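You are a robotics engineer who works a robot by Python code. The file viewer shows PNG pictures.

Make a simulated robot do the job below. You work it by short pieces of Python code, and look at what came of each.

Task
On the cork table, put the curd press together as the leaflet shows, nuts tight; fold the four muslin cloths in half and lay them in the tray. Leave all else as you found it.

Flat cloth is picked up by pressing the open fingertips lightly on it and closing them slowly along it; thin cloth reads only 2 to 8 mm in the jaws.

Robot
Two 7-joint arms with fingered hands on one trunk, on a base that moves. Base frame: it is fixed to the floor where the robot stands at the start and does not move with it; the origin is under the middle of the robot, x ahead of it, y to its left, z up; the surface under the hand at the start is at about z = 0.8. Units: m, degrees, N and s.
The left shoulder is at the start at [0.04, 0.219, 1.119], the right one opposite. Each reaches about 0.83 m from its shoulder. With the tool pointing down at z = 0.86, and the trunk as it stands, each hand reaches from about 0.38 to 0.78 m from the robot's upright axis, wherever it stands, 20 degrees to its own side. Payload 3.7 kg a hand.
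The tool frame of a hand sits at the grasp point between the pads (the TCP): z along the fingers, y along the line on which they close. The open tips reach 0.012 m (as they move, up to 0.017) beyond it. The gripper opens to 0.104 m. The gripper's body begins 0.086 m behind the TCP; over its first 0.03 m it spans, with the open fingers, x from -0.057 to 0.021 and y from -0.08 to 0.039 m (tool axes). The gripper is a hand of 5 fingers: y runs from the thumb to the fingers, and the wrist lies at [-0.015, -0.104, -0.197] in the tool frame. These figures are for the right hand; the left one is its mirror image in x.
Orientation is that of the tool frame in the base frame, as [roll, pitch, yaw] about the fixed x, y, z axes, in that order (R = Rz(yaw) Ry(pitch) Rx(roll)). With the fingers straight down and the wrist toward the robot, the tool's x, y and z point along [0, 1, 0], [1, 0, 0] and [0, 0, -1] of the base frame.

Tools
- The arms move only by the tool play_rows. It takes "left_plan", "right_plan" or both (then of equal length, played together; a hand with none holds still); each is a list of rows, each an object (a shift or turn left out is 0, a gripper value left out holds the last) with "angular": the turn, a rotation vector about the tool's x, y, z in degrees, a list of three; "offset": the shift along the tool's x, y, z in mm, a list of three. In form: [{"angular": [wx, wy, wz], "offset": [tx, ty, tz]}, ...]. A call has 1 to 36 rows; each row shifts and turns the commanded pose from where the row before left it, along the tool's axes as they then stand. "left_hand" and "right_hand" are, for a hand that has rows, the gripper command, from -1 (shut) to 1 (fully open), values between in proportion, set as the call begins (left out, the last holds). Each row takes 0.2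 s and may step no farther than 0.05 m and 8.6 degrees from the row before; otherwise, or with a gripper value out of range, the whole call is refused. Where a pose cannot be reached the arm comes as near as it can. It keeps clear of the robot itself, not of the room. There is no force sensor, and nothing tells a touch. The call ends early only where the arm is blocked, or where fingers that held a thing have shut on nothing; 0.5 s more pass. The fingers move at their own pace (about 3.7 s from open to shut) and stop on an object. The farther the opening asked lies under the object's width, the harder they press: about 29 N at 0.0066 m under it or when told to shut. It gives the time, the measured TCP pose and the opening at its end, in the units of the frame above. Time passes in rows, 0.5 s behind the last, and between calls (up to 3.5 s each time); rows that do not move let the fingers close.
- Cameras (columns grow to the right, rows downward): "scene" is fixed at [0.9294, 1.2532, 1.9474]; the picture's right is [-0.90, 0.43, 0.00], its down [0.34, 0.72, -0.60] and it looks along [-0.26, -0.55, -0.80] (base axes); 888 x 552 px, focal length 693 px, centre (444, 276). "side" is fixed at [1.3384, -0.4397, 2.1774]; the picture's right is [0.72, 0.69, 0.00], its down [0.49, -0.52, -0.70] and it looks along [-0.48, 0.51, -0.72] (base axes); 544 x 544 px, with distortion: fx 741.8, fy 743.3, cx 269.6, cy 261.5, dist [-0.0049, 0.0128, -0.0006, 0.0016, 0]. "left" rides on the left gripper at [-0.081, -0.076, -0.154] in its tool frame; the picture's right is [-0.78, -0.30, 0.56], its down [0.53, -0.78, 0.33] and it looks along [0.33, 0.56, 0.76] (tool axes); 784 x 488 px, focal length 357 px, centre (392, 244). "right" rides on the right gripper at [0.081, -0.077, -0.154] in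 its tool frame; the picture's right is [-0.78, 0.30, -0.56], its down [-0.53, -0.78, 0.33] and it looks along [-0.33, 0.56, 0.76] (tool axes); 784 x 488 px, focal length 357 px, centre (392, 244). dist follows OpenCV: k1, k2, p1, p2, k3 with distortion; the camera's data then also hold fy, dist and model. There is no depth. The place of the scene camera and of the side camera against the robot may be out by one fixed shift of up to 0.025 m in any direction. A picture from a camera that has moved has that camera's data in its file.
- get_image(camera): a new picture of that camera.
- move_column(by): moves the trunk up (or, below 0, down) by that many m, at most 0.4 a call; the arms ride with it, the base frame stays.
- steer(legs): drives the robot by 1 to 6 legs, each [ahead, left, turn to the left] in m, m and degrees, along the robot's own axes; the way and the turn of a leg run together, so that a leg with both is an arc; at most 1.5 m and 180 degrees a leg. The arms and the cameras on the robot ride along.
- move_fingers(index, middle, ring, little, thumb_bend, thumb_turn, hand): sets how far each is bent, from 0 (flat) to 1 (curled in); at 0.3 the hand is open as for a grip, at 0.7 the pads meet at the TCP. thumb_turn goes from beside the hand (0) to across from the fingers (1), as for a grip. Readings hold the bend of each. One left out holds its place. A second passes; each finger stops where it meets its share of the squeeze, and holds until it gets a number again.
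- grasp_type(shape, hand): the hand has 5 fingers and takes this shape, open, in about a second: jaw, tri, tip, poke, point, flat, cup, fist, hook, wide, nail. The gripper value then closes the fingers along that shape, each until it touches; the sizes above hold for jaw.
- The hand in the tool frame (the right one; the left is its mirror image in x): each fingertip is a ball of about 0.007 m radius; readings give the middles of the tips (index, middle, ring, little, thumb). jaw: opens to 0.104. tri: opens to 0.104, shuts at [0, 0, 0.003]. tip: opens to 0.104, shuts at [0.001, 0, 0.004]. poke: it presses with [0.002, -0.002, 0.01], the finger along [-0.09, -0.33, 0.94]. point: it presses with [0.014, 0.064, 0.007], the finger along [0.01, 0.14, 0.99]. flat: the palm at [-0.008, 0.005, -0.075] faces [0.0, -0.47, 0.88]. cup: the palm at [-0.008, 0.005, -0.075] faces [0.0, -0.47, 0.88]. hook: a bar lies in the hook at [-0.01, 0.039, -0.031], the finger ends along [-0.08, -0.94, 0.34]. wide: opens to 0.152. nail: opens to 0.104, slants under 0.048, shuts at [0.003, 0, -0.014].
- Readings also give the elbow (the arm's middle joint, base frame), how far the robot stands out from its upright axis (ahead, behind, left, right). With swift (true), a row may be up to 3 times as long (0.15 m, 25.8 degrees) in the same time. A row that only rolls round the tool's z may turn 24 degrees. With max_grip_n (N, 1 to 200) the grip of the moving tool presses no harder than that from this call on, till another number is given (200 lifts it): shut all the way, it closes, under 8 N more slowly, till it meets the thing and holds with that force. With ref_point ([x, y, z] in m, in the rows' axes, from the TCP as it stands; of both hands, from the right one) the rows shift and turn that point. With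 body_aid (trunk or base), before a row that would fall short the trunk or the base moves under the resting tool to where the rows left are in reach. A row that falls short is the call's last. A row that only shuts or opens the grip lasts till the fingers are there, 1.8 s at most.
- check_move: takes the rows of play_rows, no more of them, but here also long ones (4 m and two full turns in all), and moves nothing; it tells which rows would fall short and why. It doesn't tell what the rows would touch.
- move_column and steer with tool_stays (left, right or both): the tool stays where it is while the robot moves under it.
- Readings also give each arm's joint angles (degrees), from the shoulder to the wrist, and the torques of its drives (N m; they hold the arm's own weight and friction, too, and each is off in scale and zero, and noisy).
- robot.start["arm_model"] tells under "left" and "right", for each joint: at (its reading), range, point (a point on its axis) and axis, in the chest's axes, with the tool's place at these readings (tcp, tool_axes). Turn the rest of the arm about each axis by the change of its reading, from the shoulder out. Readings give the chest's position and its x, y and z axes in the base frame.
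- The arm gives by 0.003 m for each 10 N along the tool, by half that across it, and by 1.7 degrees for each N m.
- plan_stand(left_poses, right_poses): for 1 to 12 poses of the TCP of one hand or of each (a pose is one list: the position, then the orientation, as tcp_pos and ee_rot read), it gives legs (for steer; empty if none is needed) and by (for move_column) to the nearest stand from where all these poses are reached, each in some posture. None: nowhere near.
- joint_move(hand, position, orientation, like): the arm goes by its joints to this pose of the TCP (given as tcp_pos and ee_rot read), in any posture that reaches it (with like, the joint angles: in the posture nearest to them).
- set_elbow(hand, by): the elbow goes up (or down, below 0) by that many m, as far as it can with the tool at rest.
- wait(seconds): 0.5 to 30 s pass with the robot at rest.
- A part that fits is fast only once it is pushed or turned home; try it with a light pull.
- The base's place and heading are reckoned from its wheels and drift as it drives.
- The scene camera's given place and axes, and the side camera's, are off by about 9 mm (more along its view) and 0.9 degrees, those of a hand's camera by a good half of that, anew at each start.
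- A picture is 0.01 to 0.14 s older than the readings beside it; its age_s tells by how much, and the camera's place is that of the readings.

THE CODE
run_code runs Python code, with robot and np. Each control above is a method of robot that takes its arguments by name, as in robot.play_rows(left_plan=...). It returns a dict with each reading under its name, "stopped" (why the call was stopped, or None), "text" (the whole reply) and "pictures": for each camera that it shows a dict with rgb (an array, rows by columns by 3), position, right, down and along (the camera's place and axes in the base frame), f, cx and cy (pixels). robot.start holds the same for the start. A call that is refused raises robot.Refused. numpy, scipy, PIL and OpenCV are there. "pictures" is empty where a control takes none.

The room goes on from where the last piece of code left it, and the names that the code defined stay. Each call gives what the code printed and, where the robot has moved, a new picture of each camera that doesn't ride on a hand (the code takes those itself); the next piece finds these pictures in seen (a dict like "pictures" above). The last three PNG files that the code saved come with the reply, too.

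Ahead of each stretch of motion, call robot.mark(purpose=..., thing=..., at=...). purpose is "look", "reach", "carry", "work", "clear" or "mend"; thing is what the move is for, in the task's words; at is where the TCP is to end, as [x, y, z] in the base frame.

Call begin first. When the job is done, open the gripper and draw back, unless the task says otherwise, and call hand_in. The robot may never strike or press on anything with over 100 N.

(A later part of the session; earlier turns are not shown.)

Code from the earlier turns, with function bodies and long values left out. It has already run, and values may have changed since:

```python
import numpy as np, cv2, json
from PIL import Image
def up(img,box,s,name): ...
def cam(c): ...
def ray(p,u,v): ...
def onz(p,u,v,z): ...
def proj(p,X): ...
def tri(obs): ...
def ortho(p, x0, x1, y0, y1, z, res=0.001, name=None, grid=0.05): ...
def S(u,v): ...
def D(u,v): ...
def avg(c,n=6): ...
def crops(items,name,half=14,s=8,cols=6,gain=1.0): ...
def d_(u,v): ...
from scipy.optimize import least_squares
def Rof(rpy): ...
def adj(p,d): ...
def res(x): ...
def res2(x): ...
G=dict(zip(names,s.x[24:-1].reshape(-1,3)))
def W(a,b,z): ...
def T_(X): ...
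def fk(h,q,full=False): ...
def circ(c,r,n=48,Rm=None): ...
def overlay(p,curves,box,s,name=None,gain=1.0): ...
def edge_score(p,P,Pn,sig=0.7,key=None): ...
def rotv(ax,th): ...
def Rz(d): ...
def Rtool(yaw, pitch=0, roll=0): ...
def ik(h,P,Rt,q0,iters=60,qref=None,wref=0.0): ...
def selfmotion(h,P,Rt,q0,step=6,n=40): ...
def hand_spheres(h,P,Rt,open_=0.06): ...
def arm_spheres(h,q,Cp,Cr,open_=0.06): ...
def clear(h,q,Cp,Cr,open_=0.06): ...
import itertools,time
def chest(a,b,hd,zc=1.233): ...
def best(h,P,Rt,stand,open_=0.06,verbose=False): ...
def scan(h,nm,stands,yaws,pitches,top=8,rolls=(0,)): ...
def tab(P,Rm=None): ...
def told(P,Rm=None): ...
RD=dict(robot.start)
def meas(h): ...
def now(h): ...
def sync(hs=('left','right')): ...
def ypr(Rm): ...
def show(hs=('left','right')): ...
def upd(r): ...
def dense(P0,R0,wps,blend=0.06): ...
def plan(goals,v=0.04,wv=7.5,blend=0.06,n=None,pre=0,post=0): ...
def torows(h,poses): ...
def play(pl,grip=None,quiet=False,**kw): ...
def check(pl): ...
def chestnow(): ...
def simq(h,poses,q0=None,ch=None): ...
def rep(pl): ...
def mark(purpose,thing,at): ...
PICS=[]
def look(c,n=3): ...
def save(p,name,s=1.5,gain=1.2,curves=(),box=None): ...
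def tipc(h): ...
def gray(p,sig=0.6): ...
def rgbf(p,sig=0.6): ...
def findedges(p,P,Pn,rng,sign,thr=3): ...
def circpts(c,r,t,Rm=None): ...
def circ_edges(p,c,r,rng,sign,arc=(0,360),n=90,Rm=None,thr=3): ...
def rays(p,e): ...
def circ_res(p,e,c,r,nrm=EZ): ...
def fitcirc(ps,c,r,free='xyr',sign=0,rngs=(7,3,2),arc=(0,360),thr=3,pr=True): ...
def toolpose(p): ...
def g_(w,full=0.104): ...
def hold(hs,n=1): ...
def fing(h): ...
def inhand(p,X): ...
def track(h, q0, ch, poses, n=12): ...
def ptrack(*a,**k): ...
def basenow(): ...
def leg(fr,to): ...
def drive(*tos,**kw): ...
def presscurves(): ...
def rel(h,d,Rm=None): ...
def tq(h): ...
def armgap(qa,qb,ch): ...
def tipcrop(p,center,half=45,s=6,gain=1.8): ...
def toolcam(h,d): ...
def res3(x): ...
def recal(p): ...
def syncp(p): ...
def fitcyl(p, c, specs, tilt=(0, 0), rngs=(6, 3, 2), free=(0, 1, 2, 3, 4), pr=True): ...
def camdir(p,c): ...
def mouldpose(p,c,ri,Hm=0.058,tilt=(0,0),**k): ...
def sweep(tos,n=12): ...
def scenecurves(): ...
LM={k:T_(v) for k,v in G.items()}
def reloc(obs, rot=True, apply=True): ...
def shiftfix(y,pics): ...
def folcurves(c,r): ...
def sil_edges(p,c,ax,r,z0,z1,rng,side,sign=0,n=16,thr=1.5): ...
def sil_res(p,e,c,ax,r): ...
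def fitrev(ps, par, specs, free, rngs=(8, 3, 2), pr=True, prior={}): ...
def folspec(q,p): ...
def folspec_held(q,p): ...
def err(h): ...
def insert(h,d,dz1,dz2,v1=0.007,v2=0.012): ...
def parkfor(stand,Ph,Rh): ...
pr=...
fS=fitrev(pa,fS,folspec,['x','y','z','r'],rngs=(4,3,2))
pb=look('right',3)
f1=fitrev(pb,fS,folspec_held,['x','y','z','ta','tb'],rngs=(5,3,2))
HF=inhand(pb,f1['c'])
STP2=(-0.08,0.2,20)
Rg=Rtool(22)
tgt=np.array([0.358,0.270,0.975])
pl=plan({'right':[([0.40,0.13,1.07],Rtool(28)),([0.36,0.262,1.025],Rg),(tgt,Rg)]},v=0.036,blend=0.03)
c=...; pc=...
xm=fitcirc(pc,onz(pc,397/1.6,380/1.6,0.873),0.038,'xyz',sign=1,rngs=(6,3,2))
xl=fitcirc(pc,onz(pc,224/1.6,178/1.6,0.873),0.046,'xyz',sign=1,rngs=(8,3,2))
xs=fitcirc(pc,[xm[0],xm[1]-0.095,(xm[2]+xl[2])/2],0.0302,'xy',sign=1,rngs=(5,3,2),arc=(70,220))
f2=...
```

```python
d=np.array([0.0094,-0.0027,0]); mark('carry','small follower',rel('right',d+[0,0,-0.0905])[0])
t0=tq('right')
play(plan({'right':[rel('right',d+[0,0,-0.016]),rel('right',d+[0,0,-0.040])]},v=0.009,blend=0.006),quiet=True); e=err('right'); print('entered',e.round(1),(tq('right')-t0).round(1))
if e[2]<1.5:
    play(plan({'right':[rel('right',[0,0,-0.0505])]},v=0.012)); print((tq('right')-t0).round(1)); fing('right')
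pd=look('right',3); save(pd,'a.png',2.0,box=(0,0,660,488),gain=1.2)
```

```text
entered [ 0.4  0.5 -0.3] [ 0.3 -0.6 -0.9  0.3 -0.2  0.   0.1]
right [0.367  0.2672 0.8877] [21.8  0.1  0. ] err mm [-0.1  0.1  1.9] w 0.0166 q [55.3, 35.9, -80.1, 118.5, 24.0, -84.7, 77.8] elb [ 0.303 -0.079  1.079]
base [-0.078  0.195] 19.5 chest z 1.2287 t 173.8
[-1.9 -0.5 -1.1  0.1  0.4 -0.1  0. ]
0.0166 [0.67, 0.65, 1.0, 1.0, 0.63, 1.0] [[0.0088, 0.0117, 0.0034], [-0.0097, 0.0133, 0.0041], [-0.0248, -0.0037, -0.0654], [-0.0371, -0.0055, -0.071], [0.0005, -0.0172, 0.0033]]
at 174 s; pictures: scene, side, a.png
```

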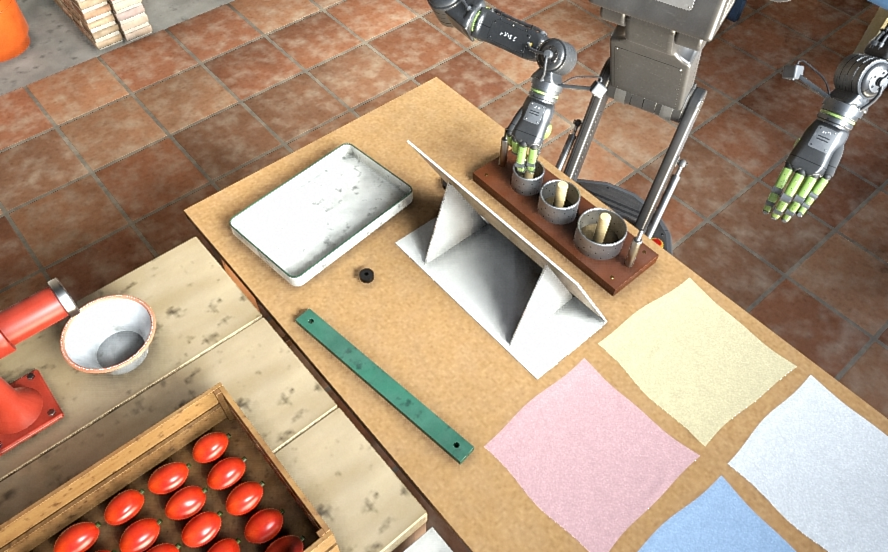

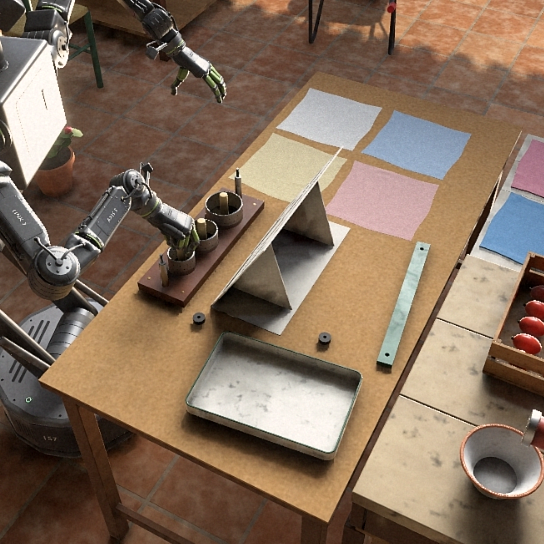

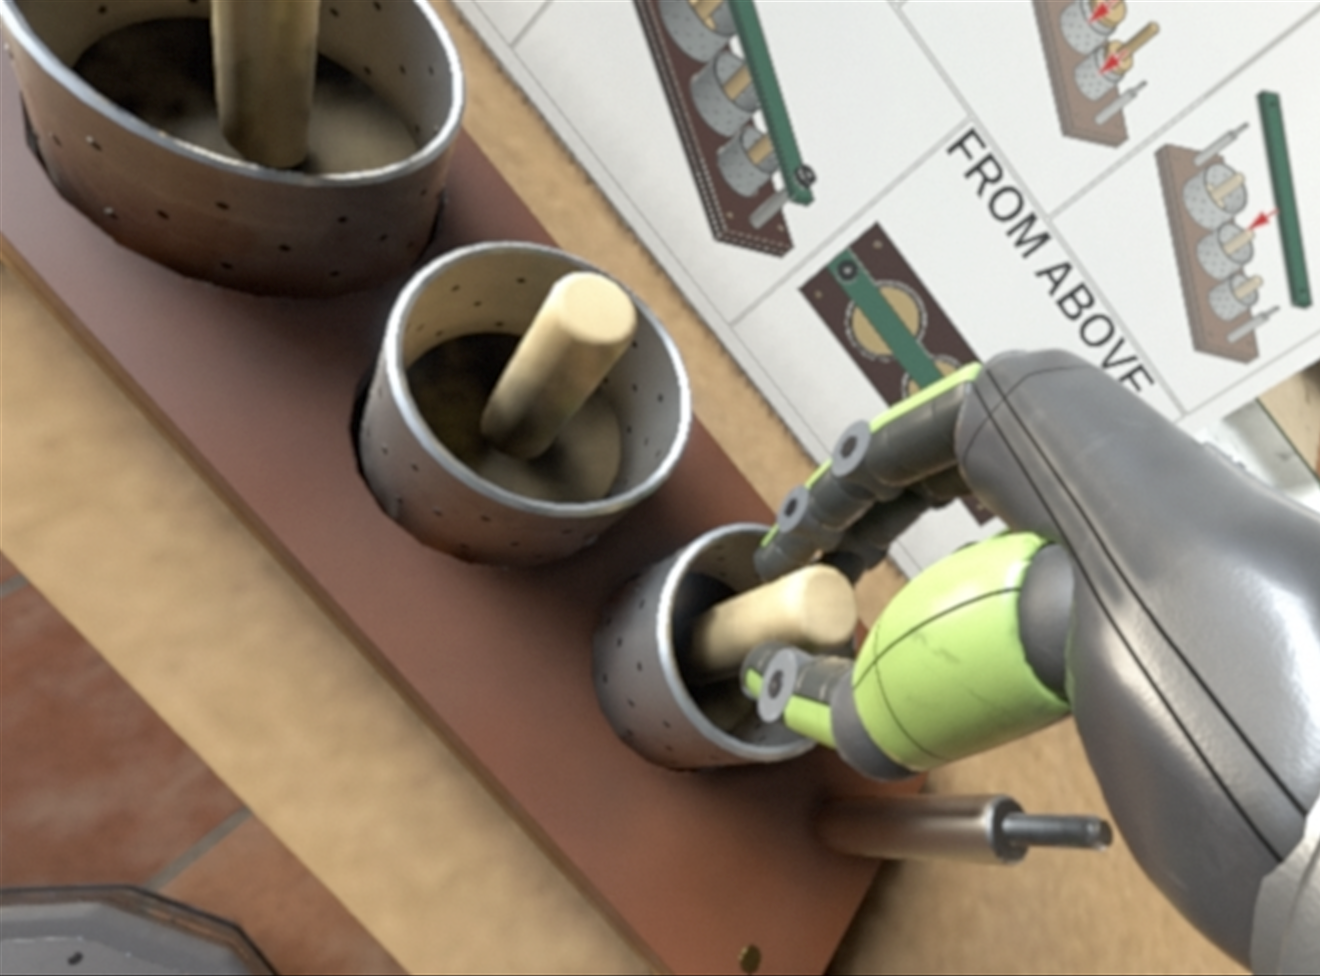

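```python
mark('clear','small follower',[0.365,0.267,0.96])
play(plan({'right':[rel('right',[0,0,0.002])]},n=1,post=2),grip={'right':g_(0.045)},quiet=True); fing('right')
def postspec(q,p):
    a=camdir(p,[q['x'],q['y'],q['z']])
    # z = shoulder
    return [('s',-0.06,-0.012,q['R0'],1,0),('s',-0.06,-0.012,q['R0'],-1,0),('s',0.013,q['h']-0.004,q['rp'],1,0),('s',0.013,q['h']-0.004,q['rp'],-1,0),('c',q['h'],q['rp']-0.0007,0,(a+120,a+240)),('c',0,q['R0'],0,(a+85,a+140)),('c',0,q['R0'],0,(a+220,a+275))]
for i,p_ in enumerate(PICS):
    if i>34: print(i,p_['cam'],p_['rd']['clock'],end=' | ')
Xt=onz(pd,1100/2,831/2,0.931);print(Xt)
pR=fitrev(pd,dict(x=Xt[0],y=Xt[1],z=0.903,R0=0.009,rp=0.004,h=0.028),postspec,['x','y','R0','rp'],rngs=(5,3,2))
pR=fitrev(pd,pR,postspec,['x','y','z','R0','rp','h'],rngs=(4,2,2),prior={'x':(0.3650,0.0005),'y':(0.1885,0.003)})
a=save(pd,None,6,curves=pR['cu'],box=(400,370,580,460),gain=1.3)
b=save(pr,None,12,box=(350,300,440,345),gain=1.3)
Image.fromarray(np.vstack([a,b])).save('a.png')
```

```text
0.0457 [0.53, 0.53, 0.97, 0.98, 0.52, 1.0] [[0.0091, 0.0295, 0.0039], [-0.0086, 0.0289, 0.0033], [-0.0245, -0.0053, -0.0592], [-0.0365, -0.0069, -0.0636], [0.0, -0.0304, 0.0028]]
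35 right 91.1 | 36 right 96.9 | 37 right 99.9 | 38 right 103.0 | 39 left 103.0 | 40 right 108.3 | 41 right 110.3 | 42 right 110.3 | 43 right 111.4 | 44 right 117.4 | 45 right 120.3 | 46 right 124.8 | 47 right 128.2 | 48 right 132.8 | 49 right 136.2 | 50 right 141.1 | 51 right 144.8 | 52 right 154.4 | 53 right 156.6 | 54 right 160.1 | 55 right 170.2 | 56 right 173.8 | [0.36595531 0.19003307 0.931     ]
  rev {'x': 0.3668, 'y': 0.1887, 'R0': 0.0077, 'rp': 0.0035} n 102 inl 88
  rev {'x': 0.365, 'y': 0.1909, 'z': 0.9055, 'R0': 0.0076, 'rp': 0.0035, 'h': 0.0275} n 104 inl 91
at 175 s; pictures: scene, side, a.png
```

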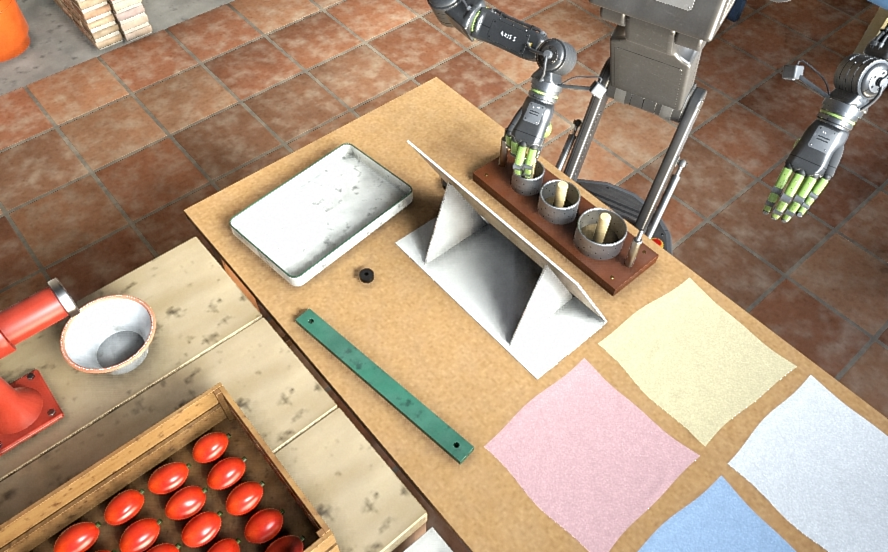

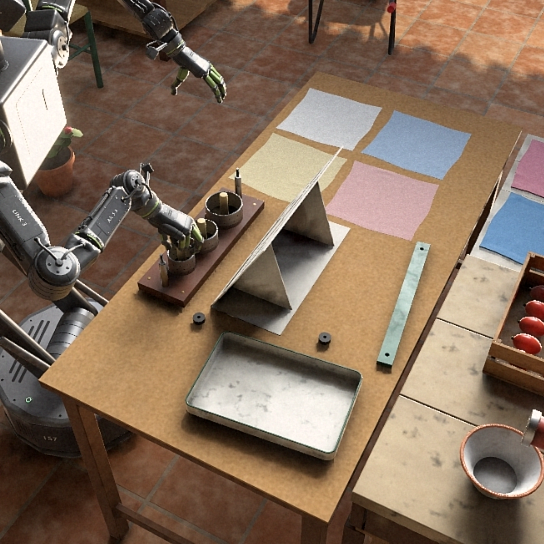

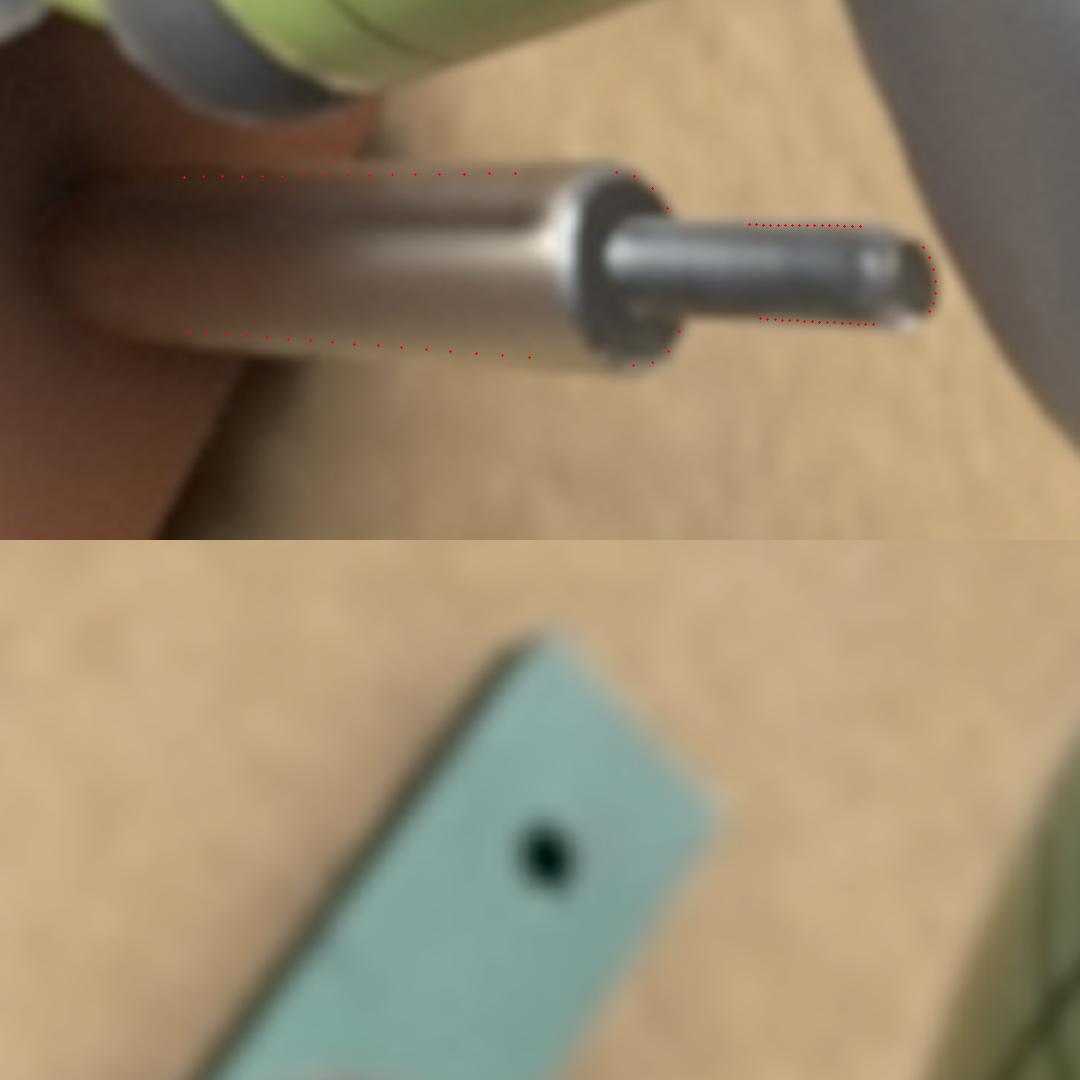

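```python
shiftfix([-4.5,2.5,0],[])
BC=(LM['bh1']+LM['bh2'])/2; bd=LM['bh2']-LM['bh1']; byaw=np.degrees(np.arctan2(bd[1],bd[0]))-90; print(BC,byaw,np.linalg.norm(bd))
out=[]
for stand in itertools.product([0.13,0.16],[0.15,0.22,0.3,0.38],[65,75,85,95]):
    Cp,Cr=chest(*stand,1.232); Pc=Cr.T@(np.array([BC[0],BC[1],0.811])-Cp);Rc=Cr.T@Rtool(byaw)
    qs=selfmotion('right',Pc,Rc,[70,77,-112,67,52,-35,88],5,30)
    if not qs: continue
    cl=np.array([clear('right',q,Cp,Cr,0.04) for q in qs]); i=np.argmax(cl)
    sw=np.array([q[2] for q in qs])[cl>0.025]
    out.append((round(cl[i],3),stand,qs[i].round(0).tolist(),(Cp+Cr@fk('right',qs[i],True)[2][3]).round(2).tolist(),(sw.min().round(),sw.max().round()) if len(sw) else None))
out.sort(key=lambda o:-o[0])
for o in out[:16]: print(o)
```

```text
[0.90025332 0.440065   0.81282841] 7.507600518302468 0.3698059739117414
(np.float64(0.09), (0.16, 0.38, 85), [-11.0, 103.0, -73.0, 87.0, -2.0, -20.0, 172.0], [0.7, 0.39, 1.28], (np.float64(-137.0), np.float64(-73.0)))
(np.float64(0.089), (0.16, 0.3, 85), [-26.0, 102.0, -46.0, 84.0, 28.0, -23.0, 140.0], [0.7, 0.33, 1.27], (np.float64(-146.0), np.float64(-37.0)))
(np.float64(0.089), (0.16, 0.38, 75), [-43.0, 106.0, -31.0, 86.0, 19.0, -22.0, 147.0], [0.7, 0.34, 1.28], (np.float64(-147.0), np.float64(-31.0)))
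(np.float64(0.087), (0.16, 0.3, 95), [17.0, 103.0, -99.0, 84.0, 11.0, -19.0, 161.0], [0.69, 0.37, 1.28], (np.float64(-136.0), np.float64(-89.0)))
(np.float64(0.086), (0.16, 0.38, 95), [50.0, 109.0, -133.0, 85.0, -8.0, -18.0, 170.0], [0.69, 0.39, 1.28], (np.float64(-138.0), np.float64(-132.0)))
(np.float64(0.085), (0.16, 0.22, 95), [-3.0, 99.0, -69.0, 79.0, 40.0, -23.0, 133.0], [0.69, 0.31, 1.26], (np.float64(-143.0), np.float64(-41.0)))
(np.float64(0.081), (0.16, 0.22, 75), [94.0, 70.0, -147.0, 72.0, 53.0, -36.0, 107.0], [0.7, 0.24, 1.22], (np.float64(-147.0), np.float64(-37.0)))
(np.float64(0.081), (0.16, 0.22, 85), [98.0, 89.0, -146.0, 77.0, 46.0, -38.0, 105.0], [0.7, 0.23, 1.22], (np.float64(-146.0), np.float64(-6.0)))
(np.float64(0.08), (0.16, 0.15, 95), [-47.0, 98.0, -19.0, 71.0, 56.0, -28.0, 116.0], [0.69, 0.28, 1.24], (np.float64(-146.0), np.float64(-19.0)))
(np.float64(0.08), (0.16, 0.3, 65), [94.0, 67.0, -146.0, 76.0, 48.0, -35.0, 107.0], [0.69, 0.24, 1.23], (np.float64(-146.0), np.float64(-53.0)))
(np.float64(0.08), (0.16, 0.3, 75), [98.0, 86.0, -146.0, 81.0, 42.0, -37.0, 105.0], [0.7, 0.23, 1.22], (np.float64(-146.0), np.float64(-3.0)))
(np.float64(0.078), (0.13, 0.38, 85), [-12.0, 101.0, -72.0, 79.0, -2.0, -14.0, 171.0], [0.67, 0.39, 1.27], (np.float64(-139.0), np.float64(-72.0)))
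(np.float64(0.077), (0.13, 0.3, 85), [-43.0, 103.0, -34.0, 76.0, 32.0, -16.0, 140.0], [0.67, 0.34, 1.26], (np.float64(-145.0), np.float64(-33.0)))
(np.float64(0.077), (0.16, 0.15, 85), [91.0, 76.0, -143.0, 67.0, 58.0, -36.0, 104.0], [0.7, 0.23, 1.22], (np.float64(-143.0), np.float64(-22.0)))
(np.float64(0.075), (0.13, 0.3, 95), [12.0, 100.0, -96.0, 76.0, 11.0, -13.0, 163.0], [0.66, 0.38, 1.27], (np.float64(-138.0), np.float64(-89.0)))
(np.float64(0.075), (0.13, 0.38, 75), [-44.0, 101.0, -25.0, 78.0, 32.0, -18.0, 128.0], [0.67, 0.33, 1.26], (np.float64(-145.0), np.float64(-25.0)))
at 175 s; pictures: none, as the robot has not moved
```

```python
chA=chestnow()
for stand in[(0.145,0.25,78),(0.145,0.3,72),(0.145,0.2,82)]:
    Pp,Rp=parkfor(stand,[0.88,0.43,1.11],Rtool(byaw)); print(stand,Pp.round(3),ypr(Rp).round(0))
    q=ptrack('right',RD['right_joint angles'],chA,[([0.362,0.27,0.98],Rtool(22)),([0.45,0.0,1.07],Rtool(-10)),(Pp,Rp)])
    ptrack('right',q,chest(*stand,1.228),[([BC[0],BC[1],0.95],Rtool(byaw)),([BC[0],BC[1],0.87],Rtool(byaw)),([BC[0],BC[1],0.811],Rtool(byaw))])
```

```text
(0.145, 0.25, 78) [ 0.455 -0.335  1.11 ] [-51.  -0.   0.]
    q [ 64.  35. -73. 124.  37. -96.  76.] err 0.0 margin 19 j 6 clr 0.085 elb [ 0.32 -0.07  1.12]
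    q [ 67.  77. -56. 126.  57. -92.  72.] err 0.0 margin 13 j 4 clr 0.12 elb [ 0.21 -0.25  1.2 ]
    q [ 64. 104. -57.  94.  64. -81.  63.] err 0.0 margin 19 j 4 clr 0.249 elb [ 0.09 -0.3   1.26]
    q [ 56.  97. -76.  88.  56. -57.  78.] err 0.0 margin 37 j 6 clr 0.121 elb [0.68 0.16 1.24]
    q [ 51.  91. -83.  82.  51. -47.  88.] err 0.0 margin 50 j 2 clr 0.088 elb [0.68 0.19 1.22]
    q [ 46.  84. -87.  74.  47. -41.  95.] err 0.0 margin 57 j 2 clr 0.065 elb [0.68 0.21 1.19]
(0.145, 0.3, 72) [ 0.468 -0.306  1.11 ] [-45.  -0.   0.]
    q [ 64.  35. -73. 124.  37. -96.  76.] err 0.0 margin 19 j 6 clr 0.085 elb [ 0.32 -0.07  1.12]
    q [ 67.  77. -56. 126.  57. -92.  72.] err 0.0 margin 13 j 4 clr 0.12 elb [ 0.21 -0.25  1.2 ]
    q [ 65. 102. -56.  96.  64. -80.  61.] err 0.0 margin 19 j 4 clr 0.246 elb [ 0.1  -0.3   1.26]
    q [ 55.  95. -74.  90.  55. -57.  76.] err 0.0 margin 37 j 6 clr 0.117 elb [0.67 0.16 1.24]
    q [ 50.  89. -80.  84.  49. -47.  85.] err 0.0 margin 52 j 2 clr 0.083 elb [0.68 0.19 1.21]
    q [ 46.  83. -84.  76.  44. -41.  92.] err 0.0 margin 58 j 2 clr 0.06 elb [0.68 0.21 1.19]
(0.145, 0.2, 82) [ 0.461 -0.348  1.11 ] [-55.  -0.   0.]
    q [ 64.  35. -73. 124.  37. -96.  76.] err 0.0 margin 19 j 6 clr 0.085 elb [ 0.32 -0.07  1.12]
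    q [ 67.  77. -56. 126.  57. -92.  72.] err 0.0 margin 13 j 4 clr 0.12 elb [ 0.21 -0.25  1.2 ]
    q [ 64. 102. -56.  90.  62. -83.  64.] err 0.0 margin 19 j 4 clr 0.251 elb [ 0.1  -0.3   1.26]
    q [ 55.  95. -74.  84.  57. -59.  79.] err 0.0 margin 35 j 6 clr 0.119 elb [0.68 0.16 1.24]
    q [ 50.  89. -81.  77.  53. -49.  88.] err 0.0 margin 52 j 2 clr 0.088 elb [0.69 0.18 1.21]
    q [ 45.  83. -84.  70.  50. -42.  93.] err 0.0 margin 58 j 2 clr 0.063 elb [0.68 0.21 1.19]
at 175 s; pictures: none, as the robot has not moved
```

```python
STC2=(0.145,0.25,78); Rg=Rtool(byaw); Pp,Rp=parkfor(STC2,[0.88,0.43,1.11],Rg)
mark('reach','bar',[0.88,0.43,1.11])
pl=plan({'right':[([0.363,0.268,0.985],Rtool(22)),([0.45,0.0,1.07],Rtool(-10)),(Pp,Rp)]},v=0.045,blend=0.03); rep(pl)
play(pl,grip={'right':1}); upd(robot.grasp_type(shape='jaw',hand='right'))
o=sweep([STC2])
if o[:,2].min()>0.025 and o[:,3].min()>0.02:
    drive(STC2)
    pr=look('right',3)
    def barcurves(c,yaw,z,L=0.41,Wd=0.04,t=0.013,Rm=None):
        Rm=Rz(yaw) if Rm is None else Rm; out=[]
        s=np.linspace(-L/2,L/2,60); w=np.linspace(-Wd/2,Wd/2,8)
        for sg in(1,-1):
            out+=[np.stack([0*s+sg*Wd/2,s,0*s],1),np.stack([w,0*w+sg*L/2,0*w],1),circ([0,sg*0.1835,0],0.0045,12)]
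        out.append(np.stack([0*s-Wd/2,s,0*s-t],1))
        return [np.array([c[0],c[1],z])+o_@Rm.T for o_ in out]
    save(pr,'a.png',1.6,curves=[T_(G[k]) for k in G]+barcurves(BC,byaw,0.813))
```

```text
right 18 rows; max ik err 0.0 min leaflet clr 0.088 q end [ 64. 104. -56.  94.  64. -80.  63.] elbow end [ 0.09 -0.3   1.27] min margin 13
every row is in reach
right fingertips at the last pose, as now bent (base frame): [[0.55, -0.218, 1.106], [0.539, -0.231, 1.106], [0.501, -0.224, 1.169], [0.493, -0.233, 1.174], [0.494, -0.19, 1.107]]
right [ 0.4536 -0.3339  1.1103] [-51.3  -0.1  -0.3] err mm [-1.6  0.7  0.3] w 0.0965 q [63.9, 104.0, -56.0, 94.2, 63.7, -81.2, 63.5] elb [ 0.09  -0.302  1.266]
base [-0.083  0.198] 19.5 chest z 1.2287 t 179.6
sweep: leaflet clr 0.144 leg clr 0.109 max a 0.145
legs [[0.1979, -0.1428, 58.46]]
left [-0.1661  0.7049  1.0192] [74.6  0.2  0. ] err mm [0. 0. 0.] w 0.1235 q [9.1, 113.8, -27.9, 126.9, 72.8, -29.8, 41.5] elb [-0.351  0.388  1.35 ]
right [0.8766 0.4481 1.111 ] [8.5 0.1 0. ] err mm [0. 0. 0.] w 0.0968 q [63.9, 104.2, -56.2, 94.4, 63.8, -80.9, 63.7] elb [0.666 0.149 1.266]
base [0.146 0.256] 79.4 chest z 1.2286 t 184.2
at 185 s; pictures: scene, side, a.png
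```

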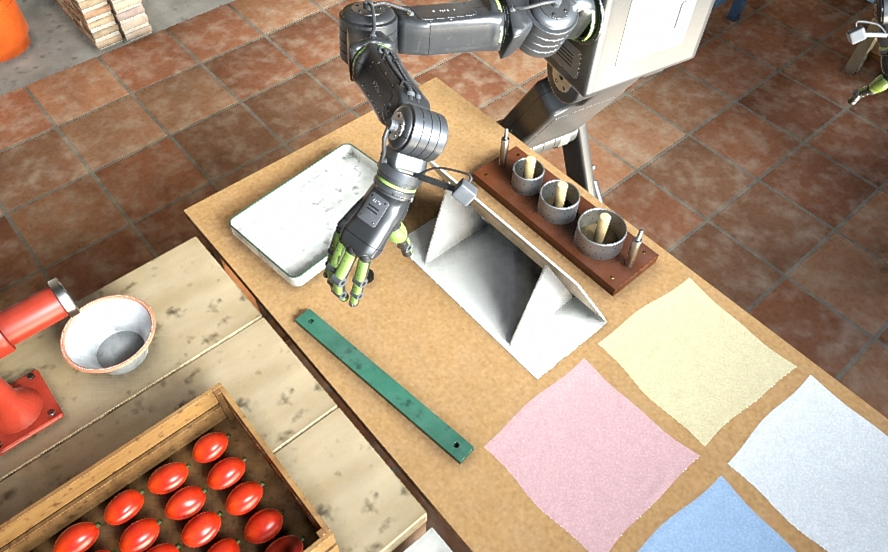

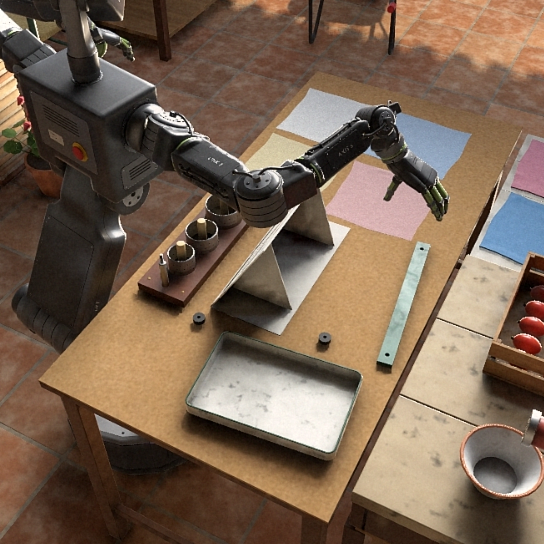

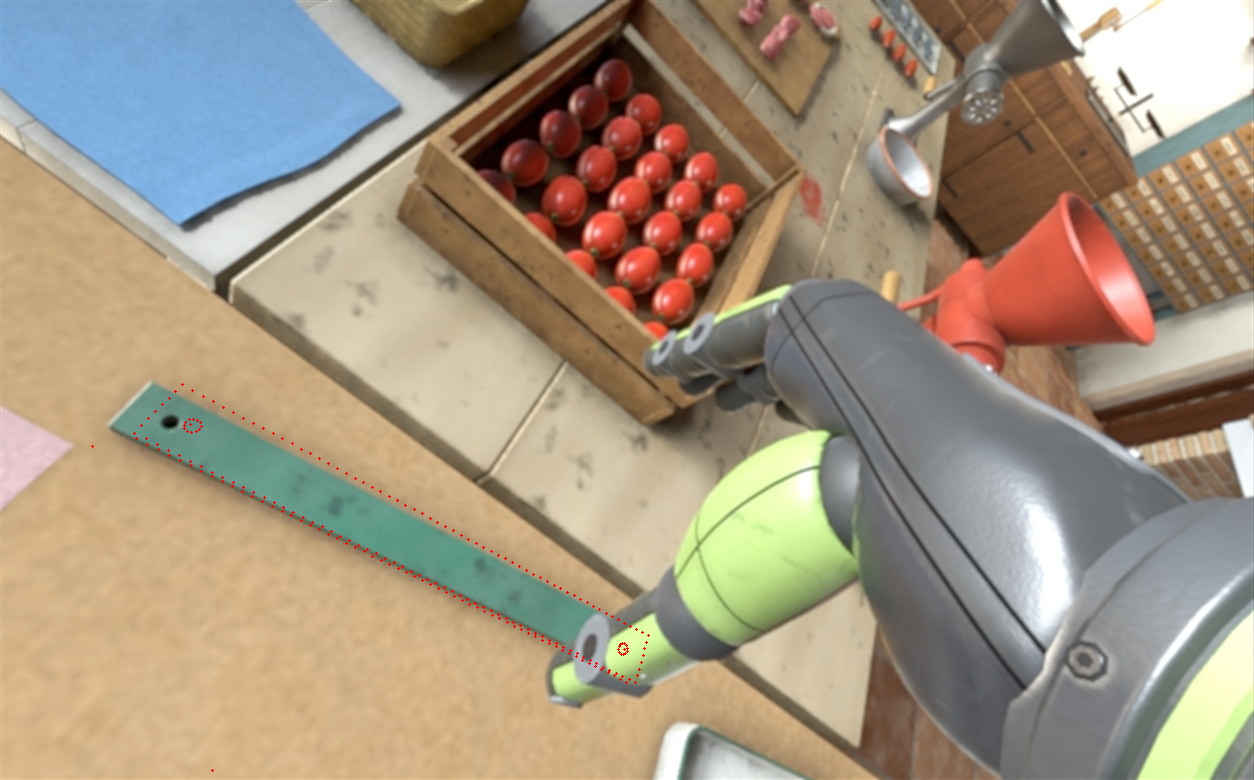

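```python
reloc([(pr,LM[k],np.array(uv)/1.6) for k,uv in {'bh2':(170,422),'pink':(73,445)}.items()],rot=False)
def line_edges(p,A,B,n,rng,sign=0,out=None,thr=1.5):
    P=A+(B-A)*np.linspace(0,1,n)[:,None]; uv=proj(p,P); tg=proj(p,P+(B-A)*1e-3)-uv; nn=np.stack([tg[:,1],-tg[:,0]],1); nn/=np.linalg.norm(nn,axis=1,keepdims=True)
    if out is not None: nn*=np.sign((nn*(proj(p,P+out*1e-4)-uv)).sum(1))[:,None]
    dep=(P-p['position'])@p['along']; Pn=P+(nn[:,:1]*p['right']+nn[:,1:]*p['down'])*dep[:,None]/p['f']
    e,ok=findedges(p,P,Pn,rng,sign,thr); return e[ok]
def line_res(p,e,A,B):
    d=rays(p,e); n=np.cross(A-p['position'],B-A); n/=np.linalg.norm(n); return (d@n)*p['f']   # px
def barR(q): return Rz(q['yaw'])@rotv(np.array([1.,0,0]),np.radians(q['pit']))@rotv(np.array([0,1.,0]),np.radians(q['rol']))
def barfeat(q,p,opt):
    # origin: top centre of the left hole; bar runs along -y
    w=q['W']/2;e=q['e'];t=q['t'];s0,s1=opt.get('s',(0.015,-0.28));L=[]
    L.append(('l',[w,s0,0],[w,opt.get('far',s1),0])); 
    if opt.get('top',True): L.append(('l',[-w,s0,0],[-w,s1,0]))
    if opt.get('bot',True): L.append(('l',[-w,s0,-t],[-w,s1,-t]))
    if opt.get('end',True): L.append(('l',[-w*0.8,e,0],[w*0.8,e,0]))
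    if opt.get('hole',True): L.append(('c',[0,0,0],q['rh']))
    return L
def fitbar(views,par,free,rngs=(6,3,2),prior={},feat=barfeat,pr=True):
    par=dict(par); sc_=np.array([1 if k in('yaw','pit','rol') else 1000 for k in free])
    def geo(q): return np.array([q['x'],q['y'],q['z']]),barR(q)
    for rng in rngs:
        c,Rm=geo(par);E=[]
        for p,opt in views:
            for i,ft in enumerate(feat(par,p,opt)):
                if ft[0]=='l':
                    A,B=c+Rm@ft[1],c+Rm@ft[2]; e=line_edges(p,A,B,int(np.clip(np.linalg.norm(A-B)/0.004,8,50)),rng)
                else: e=circ_edges(p,c+Rm@ft[1],ft[2],min(rng,3),1,n=24,Rm=Rm,thr=1.5)
                if len(e): E.append((p,opt,i,e))
        def f(y):
            q={**par,**dict(zip(free,y/sc_))};c,Rm=geo(q);r=[]
            for p,opt,i,e in E:
                ft=feat(q,p,opt)[i]
                r.append(line_res(p,e,c+Rm@ft[1],c+Rm@ft[2]) if ft[0]=='l' else circ_res(p,e,c+Rm@ft[1],ft[2],Rm[:,2])*p['f']/np.linalg.norm(c+Rm@ft[1]-p['position']))
            r.append([(q[k]-m)/sg*0.4 for k,(m,sg) in prior.items()]); return np.concatenate(r)
        s_=least_squares(f,np.array([par[k] for k in free])*sc_,loss='cauchy',f_scale=0.4); par.update(zip(free,s_.x/sc_))
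    rr=f(s_.x);c,Rm=geo(par)
    if pr: print('  bar',{k:round(float(par[k]),4) for k in free},'n',len(rr),'inl',(abs(rr)<0.6).sum())
    par['c']=c;par['R']=Rm
    par['cu']=[[(c+Rm@ft[1])+(Rm@(np.array(ft[2])-ft[1]))*np.linspace(0,1,int(np.clip(np.linalg.norm(np.array(ft[2])-ft[1])/0.006,6,50)))[:,None] if ft[0]=='l' else circ(c+Rm@ft[1],ft[2],12,Rm) for ft in feat(par,p,opt)] for p,opt in views]
    return par
B0=dict(x=LM['bh2'][0],y=LM['bh2'][1],z=0.813,yaw=byaw,pit=0,rol=0,W=0.037,e=0.025,t=0.013,rh=0.0046)
B1=fitbar([(pr,dict(bot=False))],B0,['x','y','yaw','W','e','rh'])
save(pr,'a.png',3.6,curves=B1['cu'][0],box=(40,210,400,430))
```

```text
reloc [ 5.3  -7.77 -0.  ] res px [ 1.4  0.4 -1.  -0.4]
  bar {'x': 0.8755, 'y': 0.6248, 'yaw': 8.41, 'W': 0.0351, 'e': 0.0228, 'rh': 0.004} n 132 inl 132
at 185 s; pictures: a.png
```

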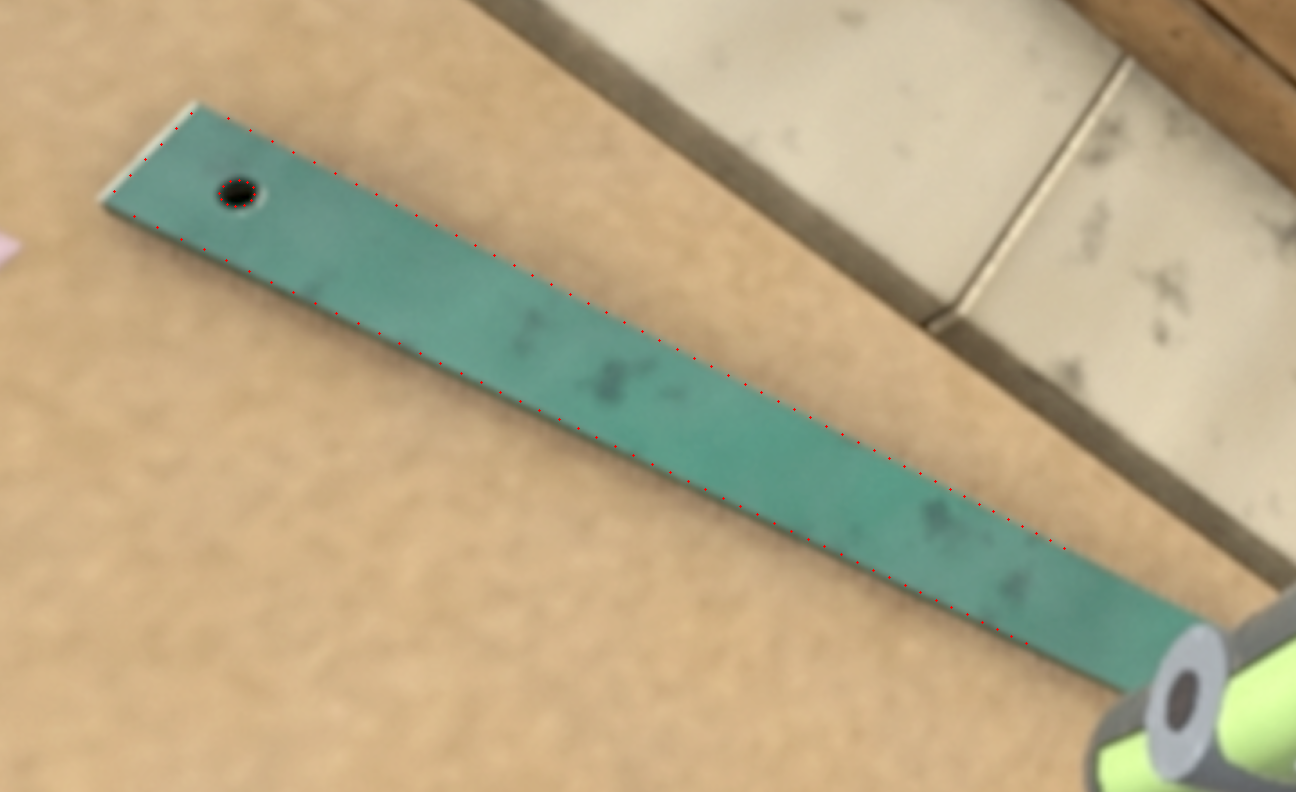

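```python
Rg=Rtool(B1['yaw']); tgt=B1['c']+B1['R']@np.array([0,-0.175,0]); tgt[2]=0.85; print(tgt)
mark('reach','bar',tgt)
pl=plan({'right':[([tgt[0],tgt[1],0.95],Rg),(tgt,Rg)]},v=0.032,blend=0.03); rep(pl)
play(pl,grip={'right':g_(0.06)}); print('clr',clear('right',RD['right_joint angles'],*chestnow(),0.04)); fing('right')
pa=look('right',3); syncp(pa)
B2=fitbar([(pa,dict(s=(0.015,-0.16)))],{**B1,'W':0.036,'e':0.024},['x','y','yaw','W','e','t','rh'],rngs=(8,4,2))
save(pa,'a.png',2.2,curves=B2['cu'][0]+[tipc('right')],box=(0,50,560,450))
```

```text
[0.9011047  0.45169757 0.85      ]
right 11 rows; max ik err 0.0002 min leaflet clr 0.085 q end [ 49.  90. -85.  80.  49. -45.  91.] elbow end [0.69 0.21 1.21] min margin 35
every row is in reach
right fingertips at the last pose, as now bent (base frame): [[0.788, 0.703, 0.846], [0.797, 0.688, 0.845], [0.805, 0.673, 0.849], [0.808, 0.658, 0.868], [0.684, 0.651, 0.848]]
right [0.9012 0.4516 0.8497] [ 8.4 -0.1 -0.2] err mm [ 0.1 -0.  -0.3] w 0.0601 q [46.3, 89.6, -82.3, 79.9, 49.4, -44.5, 91.0] elb [0.689 0.207 1.216]
base [0.151 0.248] 79.4 chest z 1.2288 t 189.0
clr 0.0858850501785267
0.0601 [0.47, 0.47, 0.47, 0.47, 0.47, 1.0] [[0.0061, 0.0371, 0.0034], [-0.0115, 0.0366, 0.0035], [-0.0272, 0.0378, -0.0003], [-0.0435, 0.0407, -0.0123], [0.0007, -0.0379, 0.0035]]
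  bar {'x': 0.8734, 'y': 0.6225, 'yaw': 8.7312, 'W': 0.035, 'e': 0.0234, 't': 0.0131, 'rh': 0.0048} n 153 inl 153
at 189 s; pictures: scene, side, a.png
```

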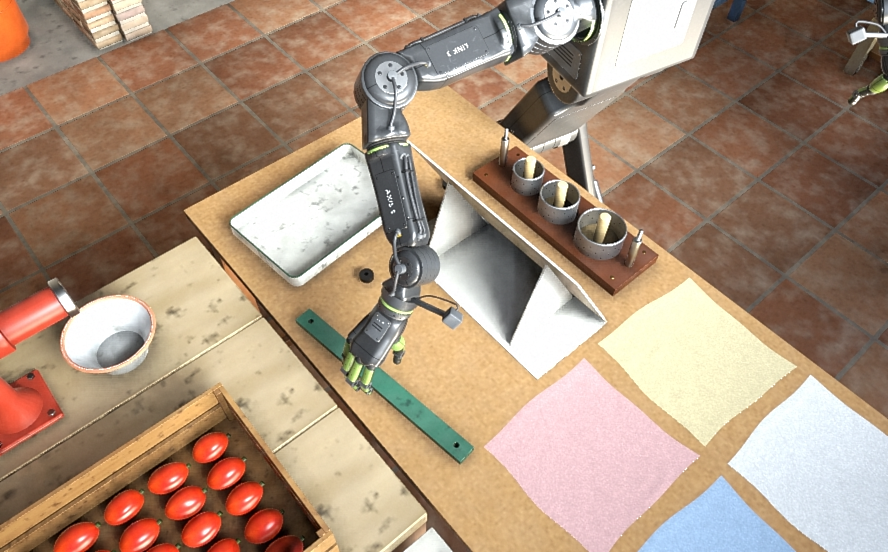

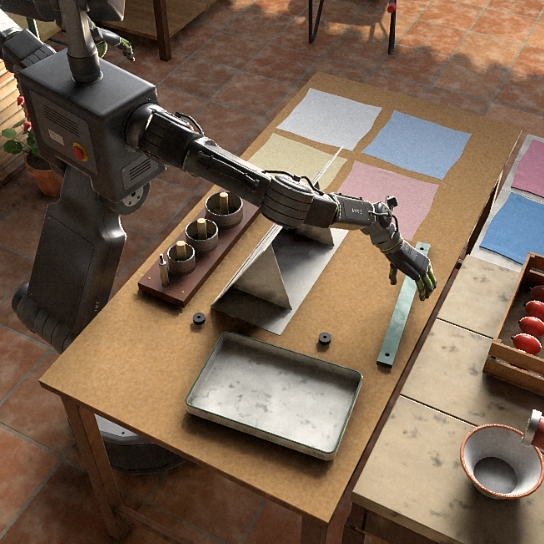

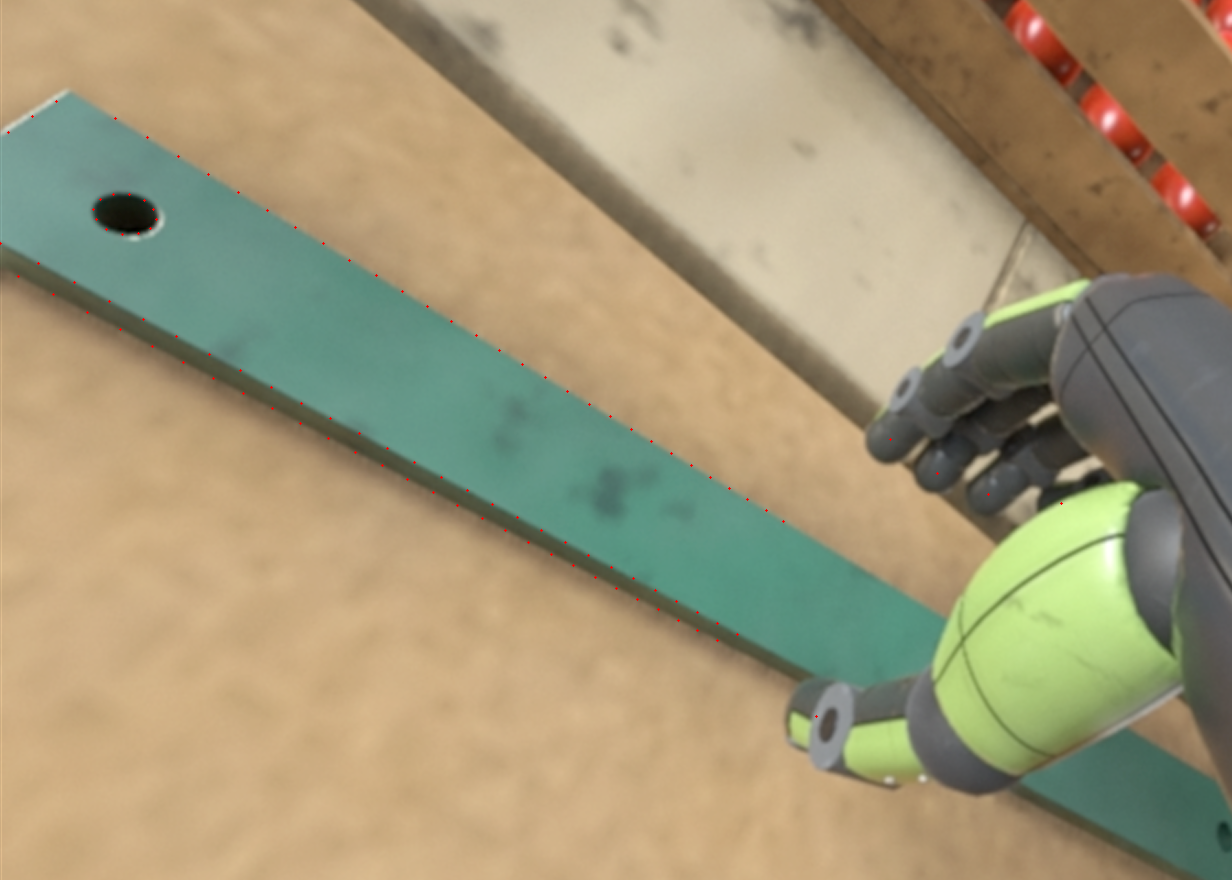

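```python
xr=fitcirc(pa,onz(pa,1224/2.2,50+836/2.2,0.813),0.0045,'xy',sign=1,rngs=(3,2,2)); print('spacing',np.linalg.norm(xr[:2]-B2['c'][:2]),(xr[:3]-B2['c'])@B2['R'])
Rg=Rtool(B2['yaw']); tgt=B2['c']+B2['R']@np.array([0,-0.175,0]); tgt[2]=0.8115; print(tgt)
mark('reach','bar',tgt); t0=tq('right')
play(plan({'right':[([tgt[0],tgt[1],0.835],Rg),(tgt,Rg)]},v=0.01,blend=0.005),grip={'right':g_(0.05)}); print((tq('right')-t0).round(1))
pb=look('right',3)
B3=fitbar([(pb,dict(s=(0.0,-0.13),end=False))],B2,['x','y','z','yaw'],rngs=(5,3,2)); print(inhand(pb,B3['c']).round(4))
save(pb,'a.png',2.0,curves=B3['cu'][0]+[tipc('right')],box=(0,20,660,488))
```

```text
fit [0.9289 0.2624 0.813  0.0045] n 90 inl 90 med 0.19
spacing 0.36433738768315826 [ 2.05926376e-04 -3.64337329e-01  0.00000000e+00]
[0.89992746 0.44950369 0.8115    ]
right [0.9    0.4499 0.8114] [8.5 0.2 0.1] err mm [ 0.1  0.4 -0.1] w 0.0497 q [42.9, 85.6, -84.3, 75.7, 45.7, -40.0, 96.6] elb [0.69  0.221 1.198]
base [0.151 0.248] 79.4 chest z 1.2288 t 190.6
[-0.6  0.7 -1.5  0.1 -0.1 -0.   0.2]
  bar {'x': 0.873, 'y': 0.6225, 'z': 0.8125, 'yaw': 8.7767} n 119 inl 119
[ 0.1744 -0.0009 -0.0009]
at 191 s; pictures: scene, side, a.png
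```

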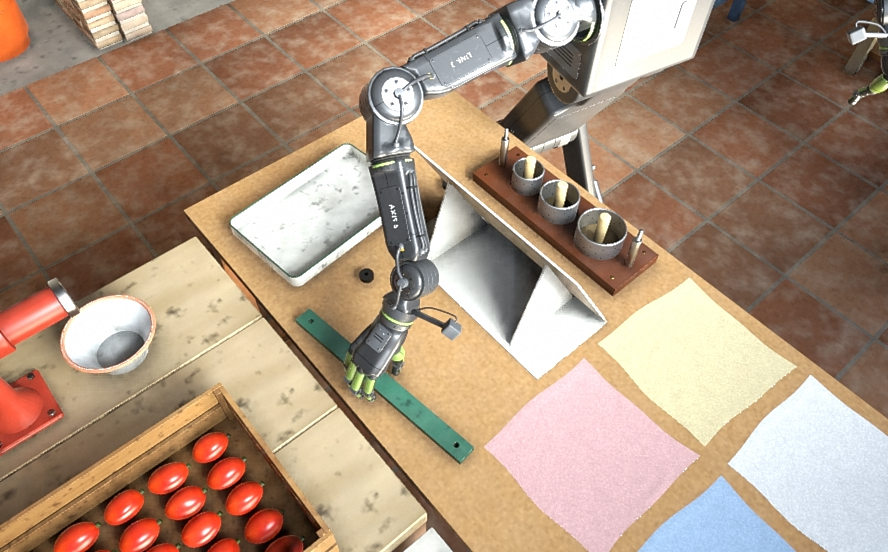

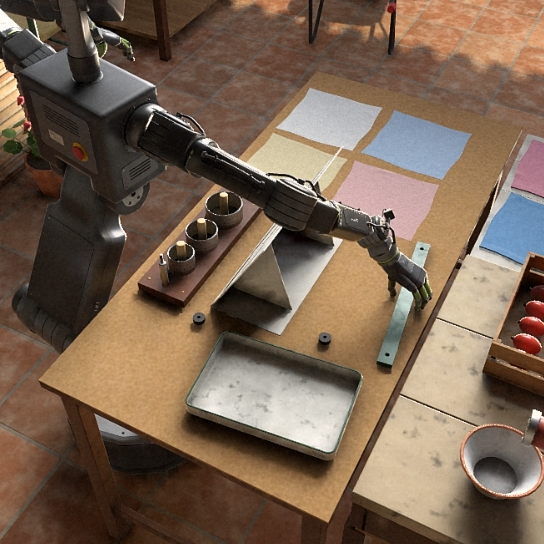

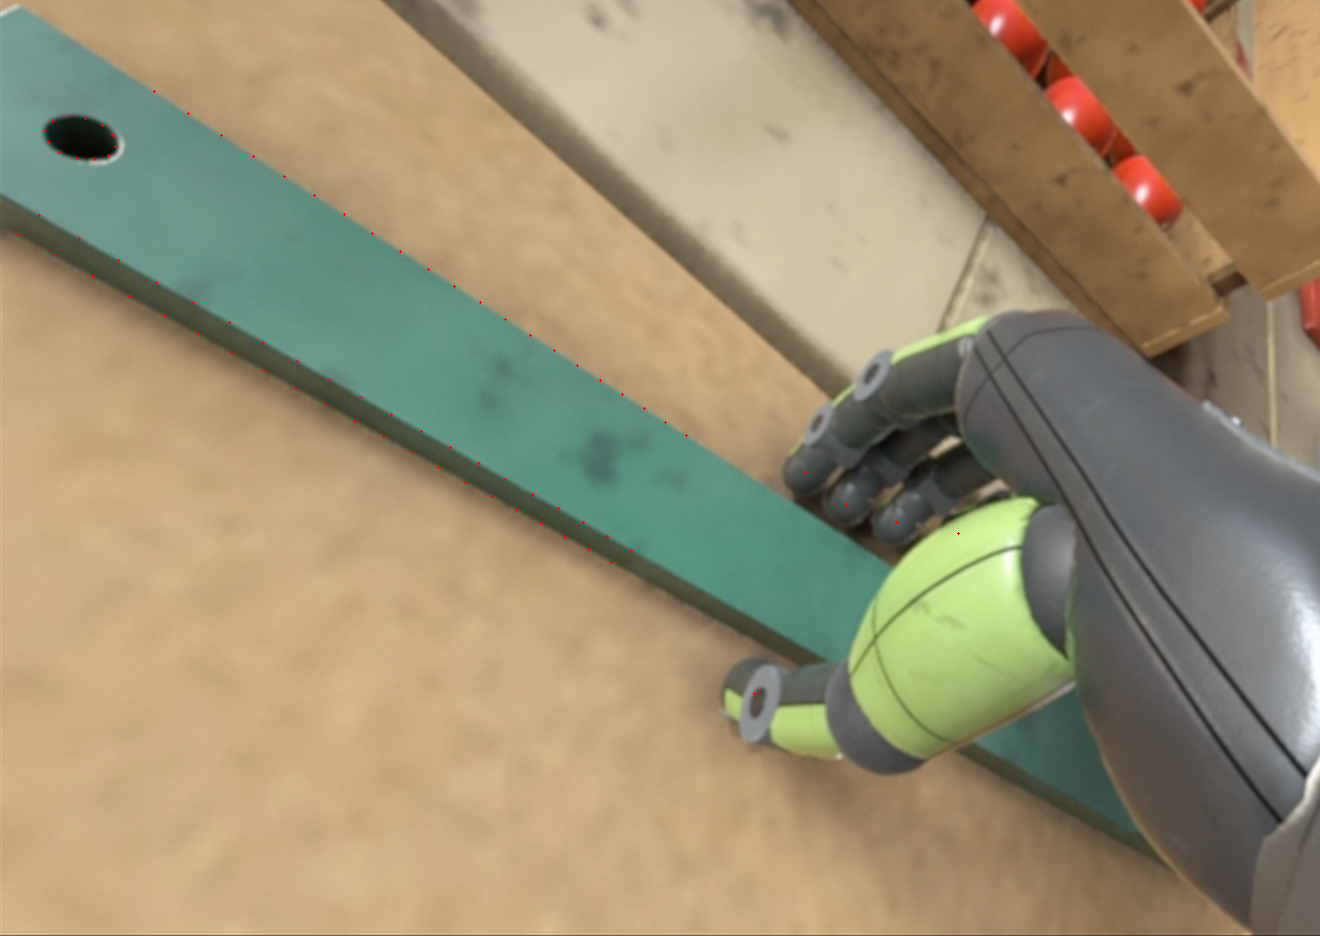

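```python
play(plan({'right':[rel('right',[0,0,-0.0012])]},n=1),quiet=True)
play(hold('right',1),grip={'right':g_(0.027)},max_grip_n=20); fing('right')
pb=look('right',3)
B3=fitbar([(pb,dict(s=(0.0,-0.13),end=False))],B3,['x','y','z','yaw','pit'],rngs=(9,4,2)); print(inhand(pb,B3['c']).round(4))
save(pb,'a.png',2.0,curves=B3['cu'][0]+[tipc('right')],box=(0,20,660,488))
```

```text
right [0.8997 0.4498 0.8105] [8.6 0.2 0.1] err mm [-0.2  0.3  0.2] w 0.0317 q [42.8, 85.6, -84.3, 75.7, 45.5, -39.9, 96.7] elb [0.69  0.221 1.198]
base [0.151 0.248] 79.4 chest z 1.2288 t 192.3
0.0317 [0.57, 0.57, 0.58, 0.61, 0.59, 1.0] [[0.0059, 0.0246, 0.0045], [-0.0113, 0.0237, 0.0045], [-0.0277, 0.0227, 0.0002], [-0.0421, 0.0226, -0.0117], [0.0016, -0.0217, 0.0025]]
  bar {'x': 0.8675, 'y': 0.6139, 'z': 0.8329, 'yaw': 6.8182, 'pit': 0.3682} n 90 inl 70
[ 0.1673 -0.007  -0.0221]
at 192 s; pictures: scene, side, a.png
```

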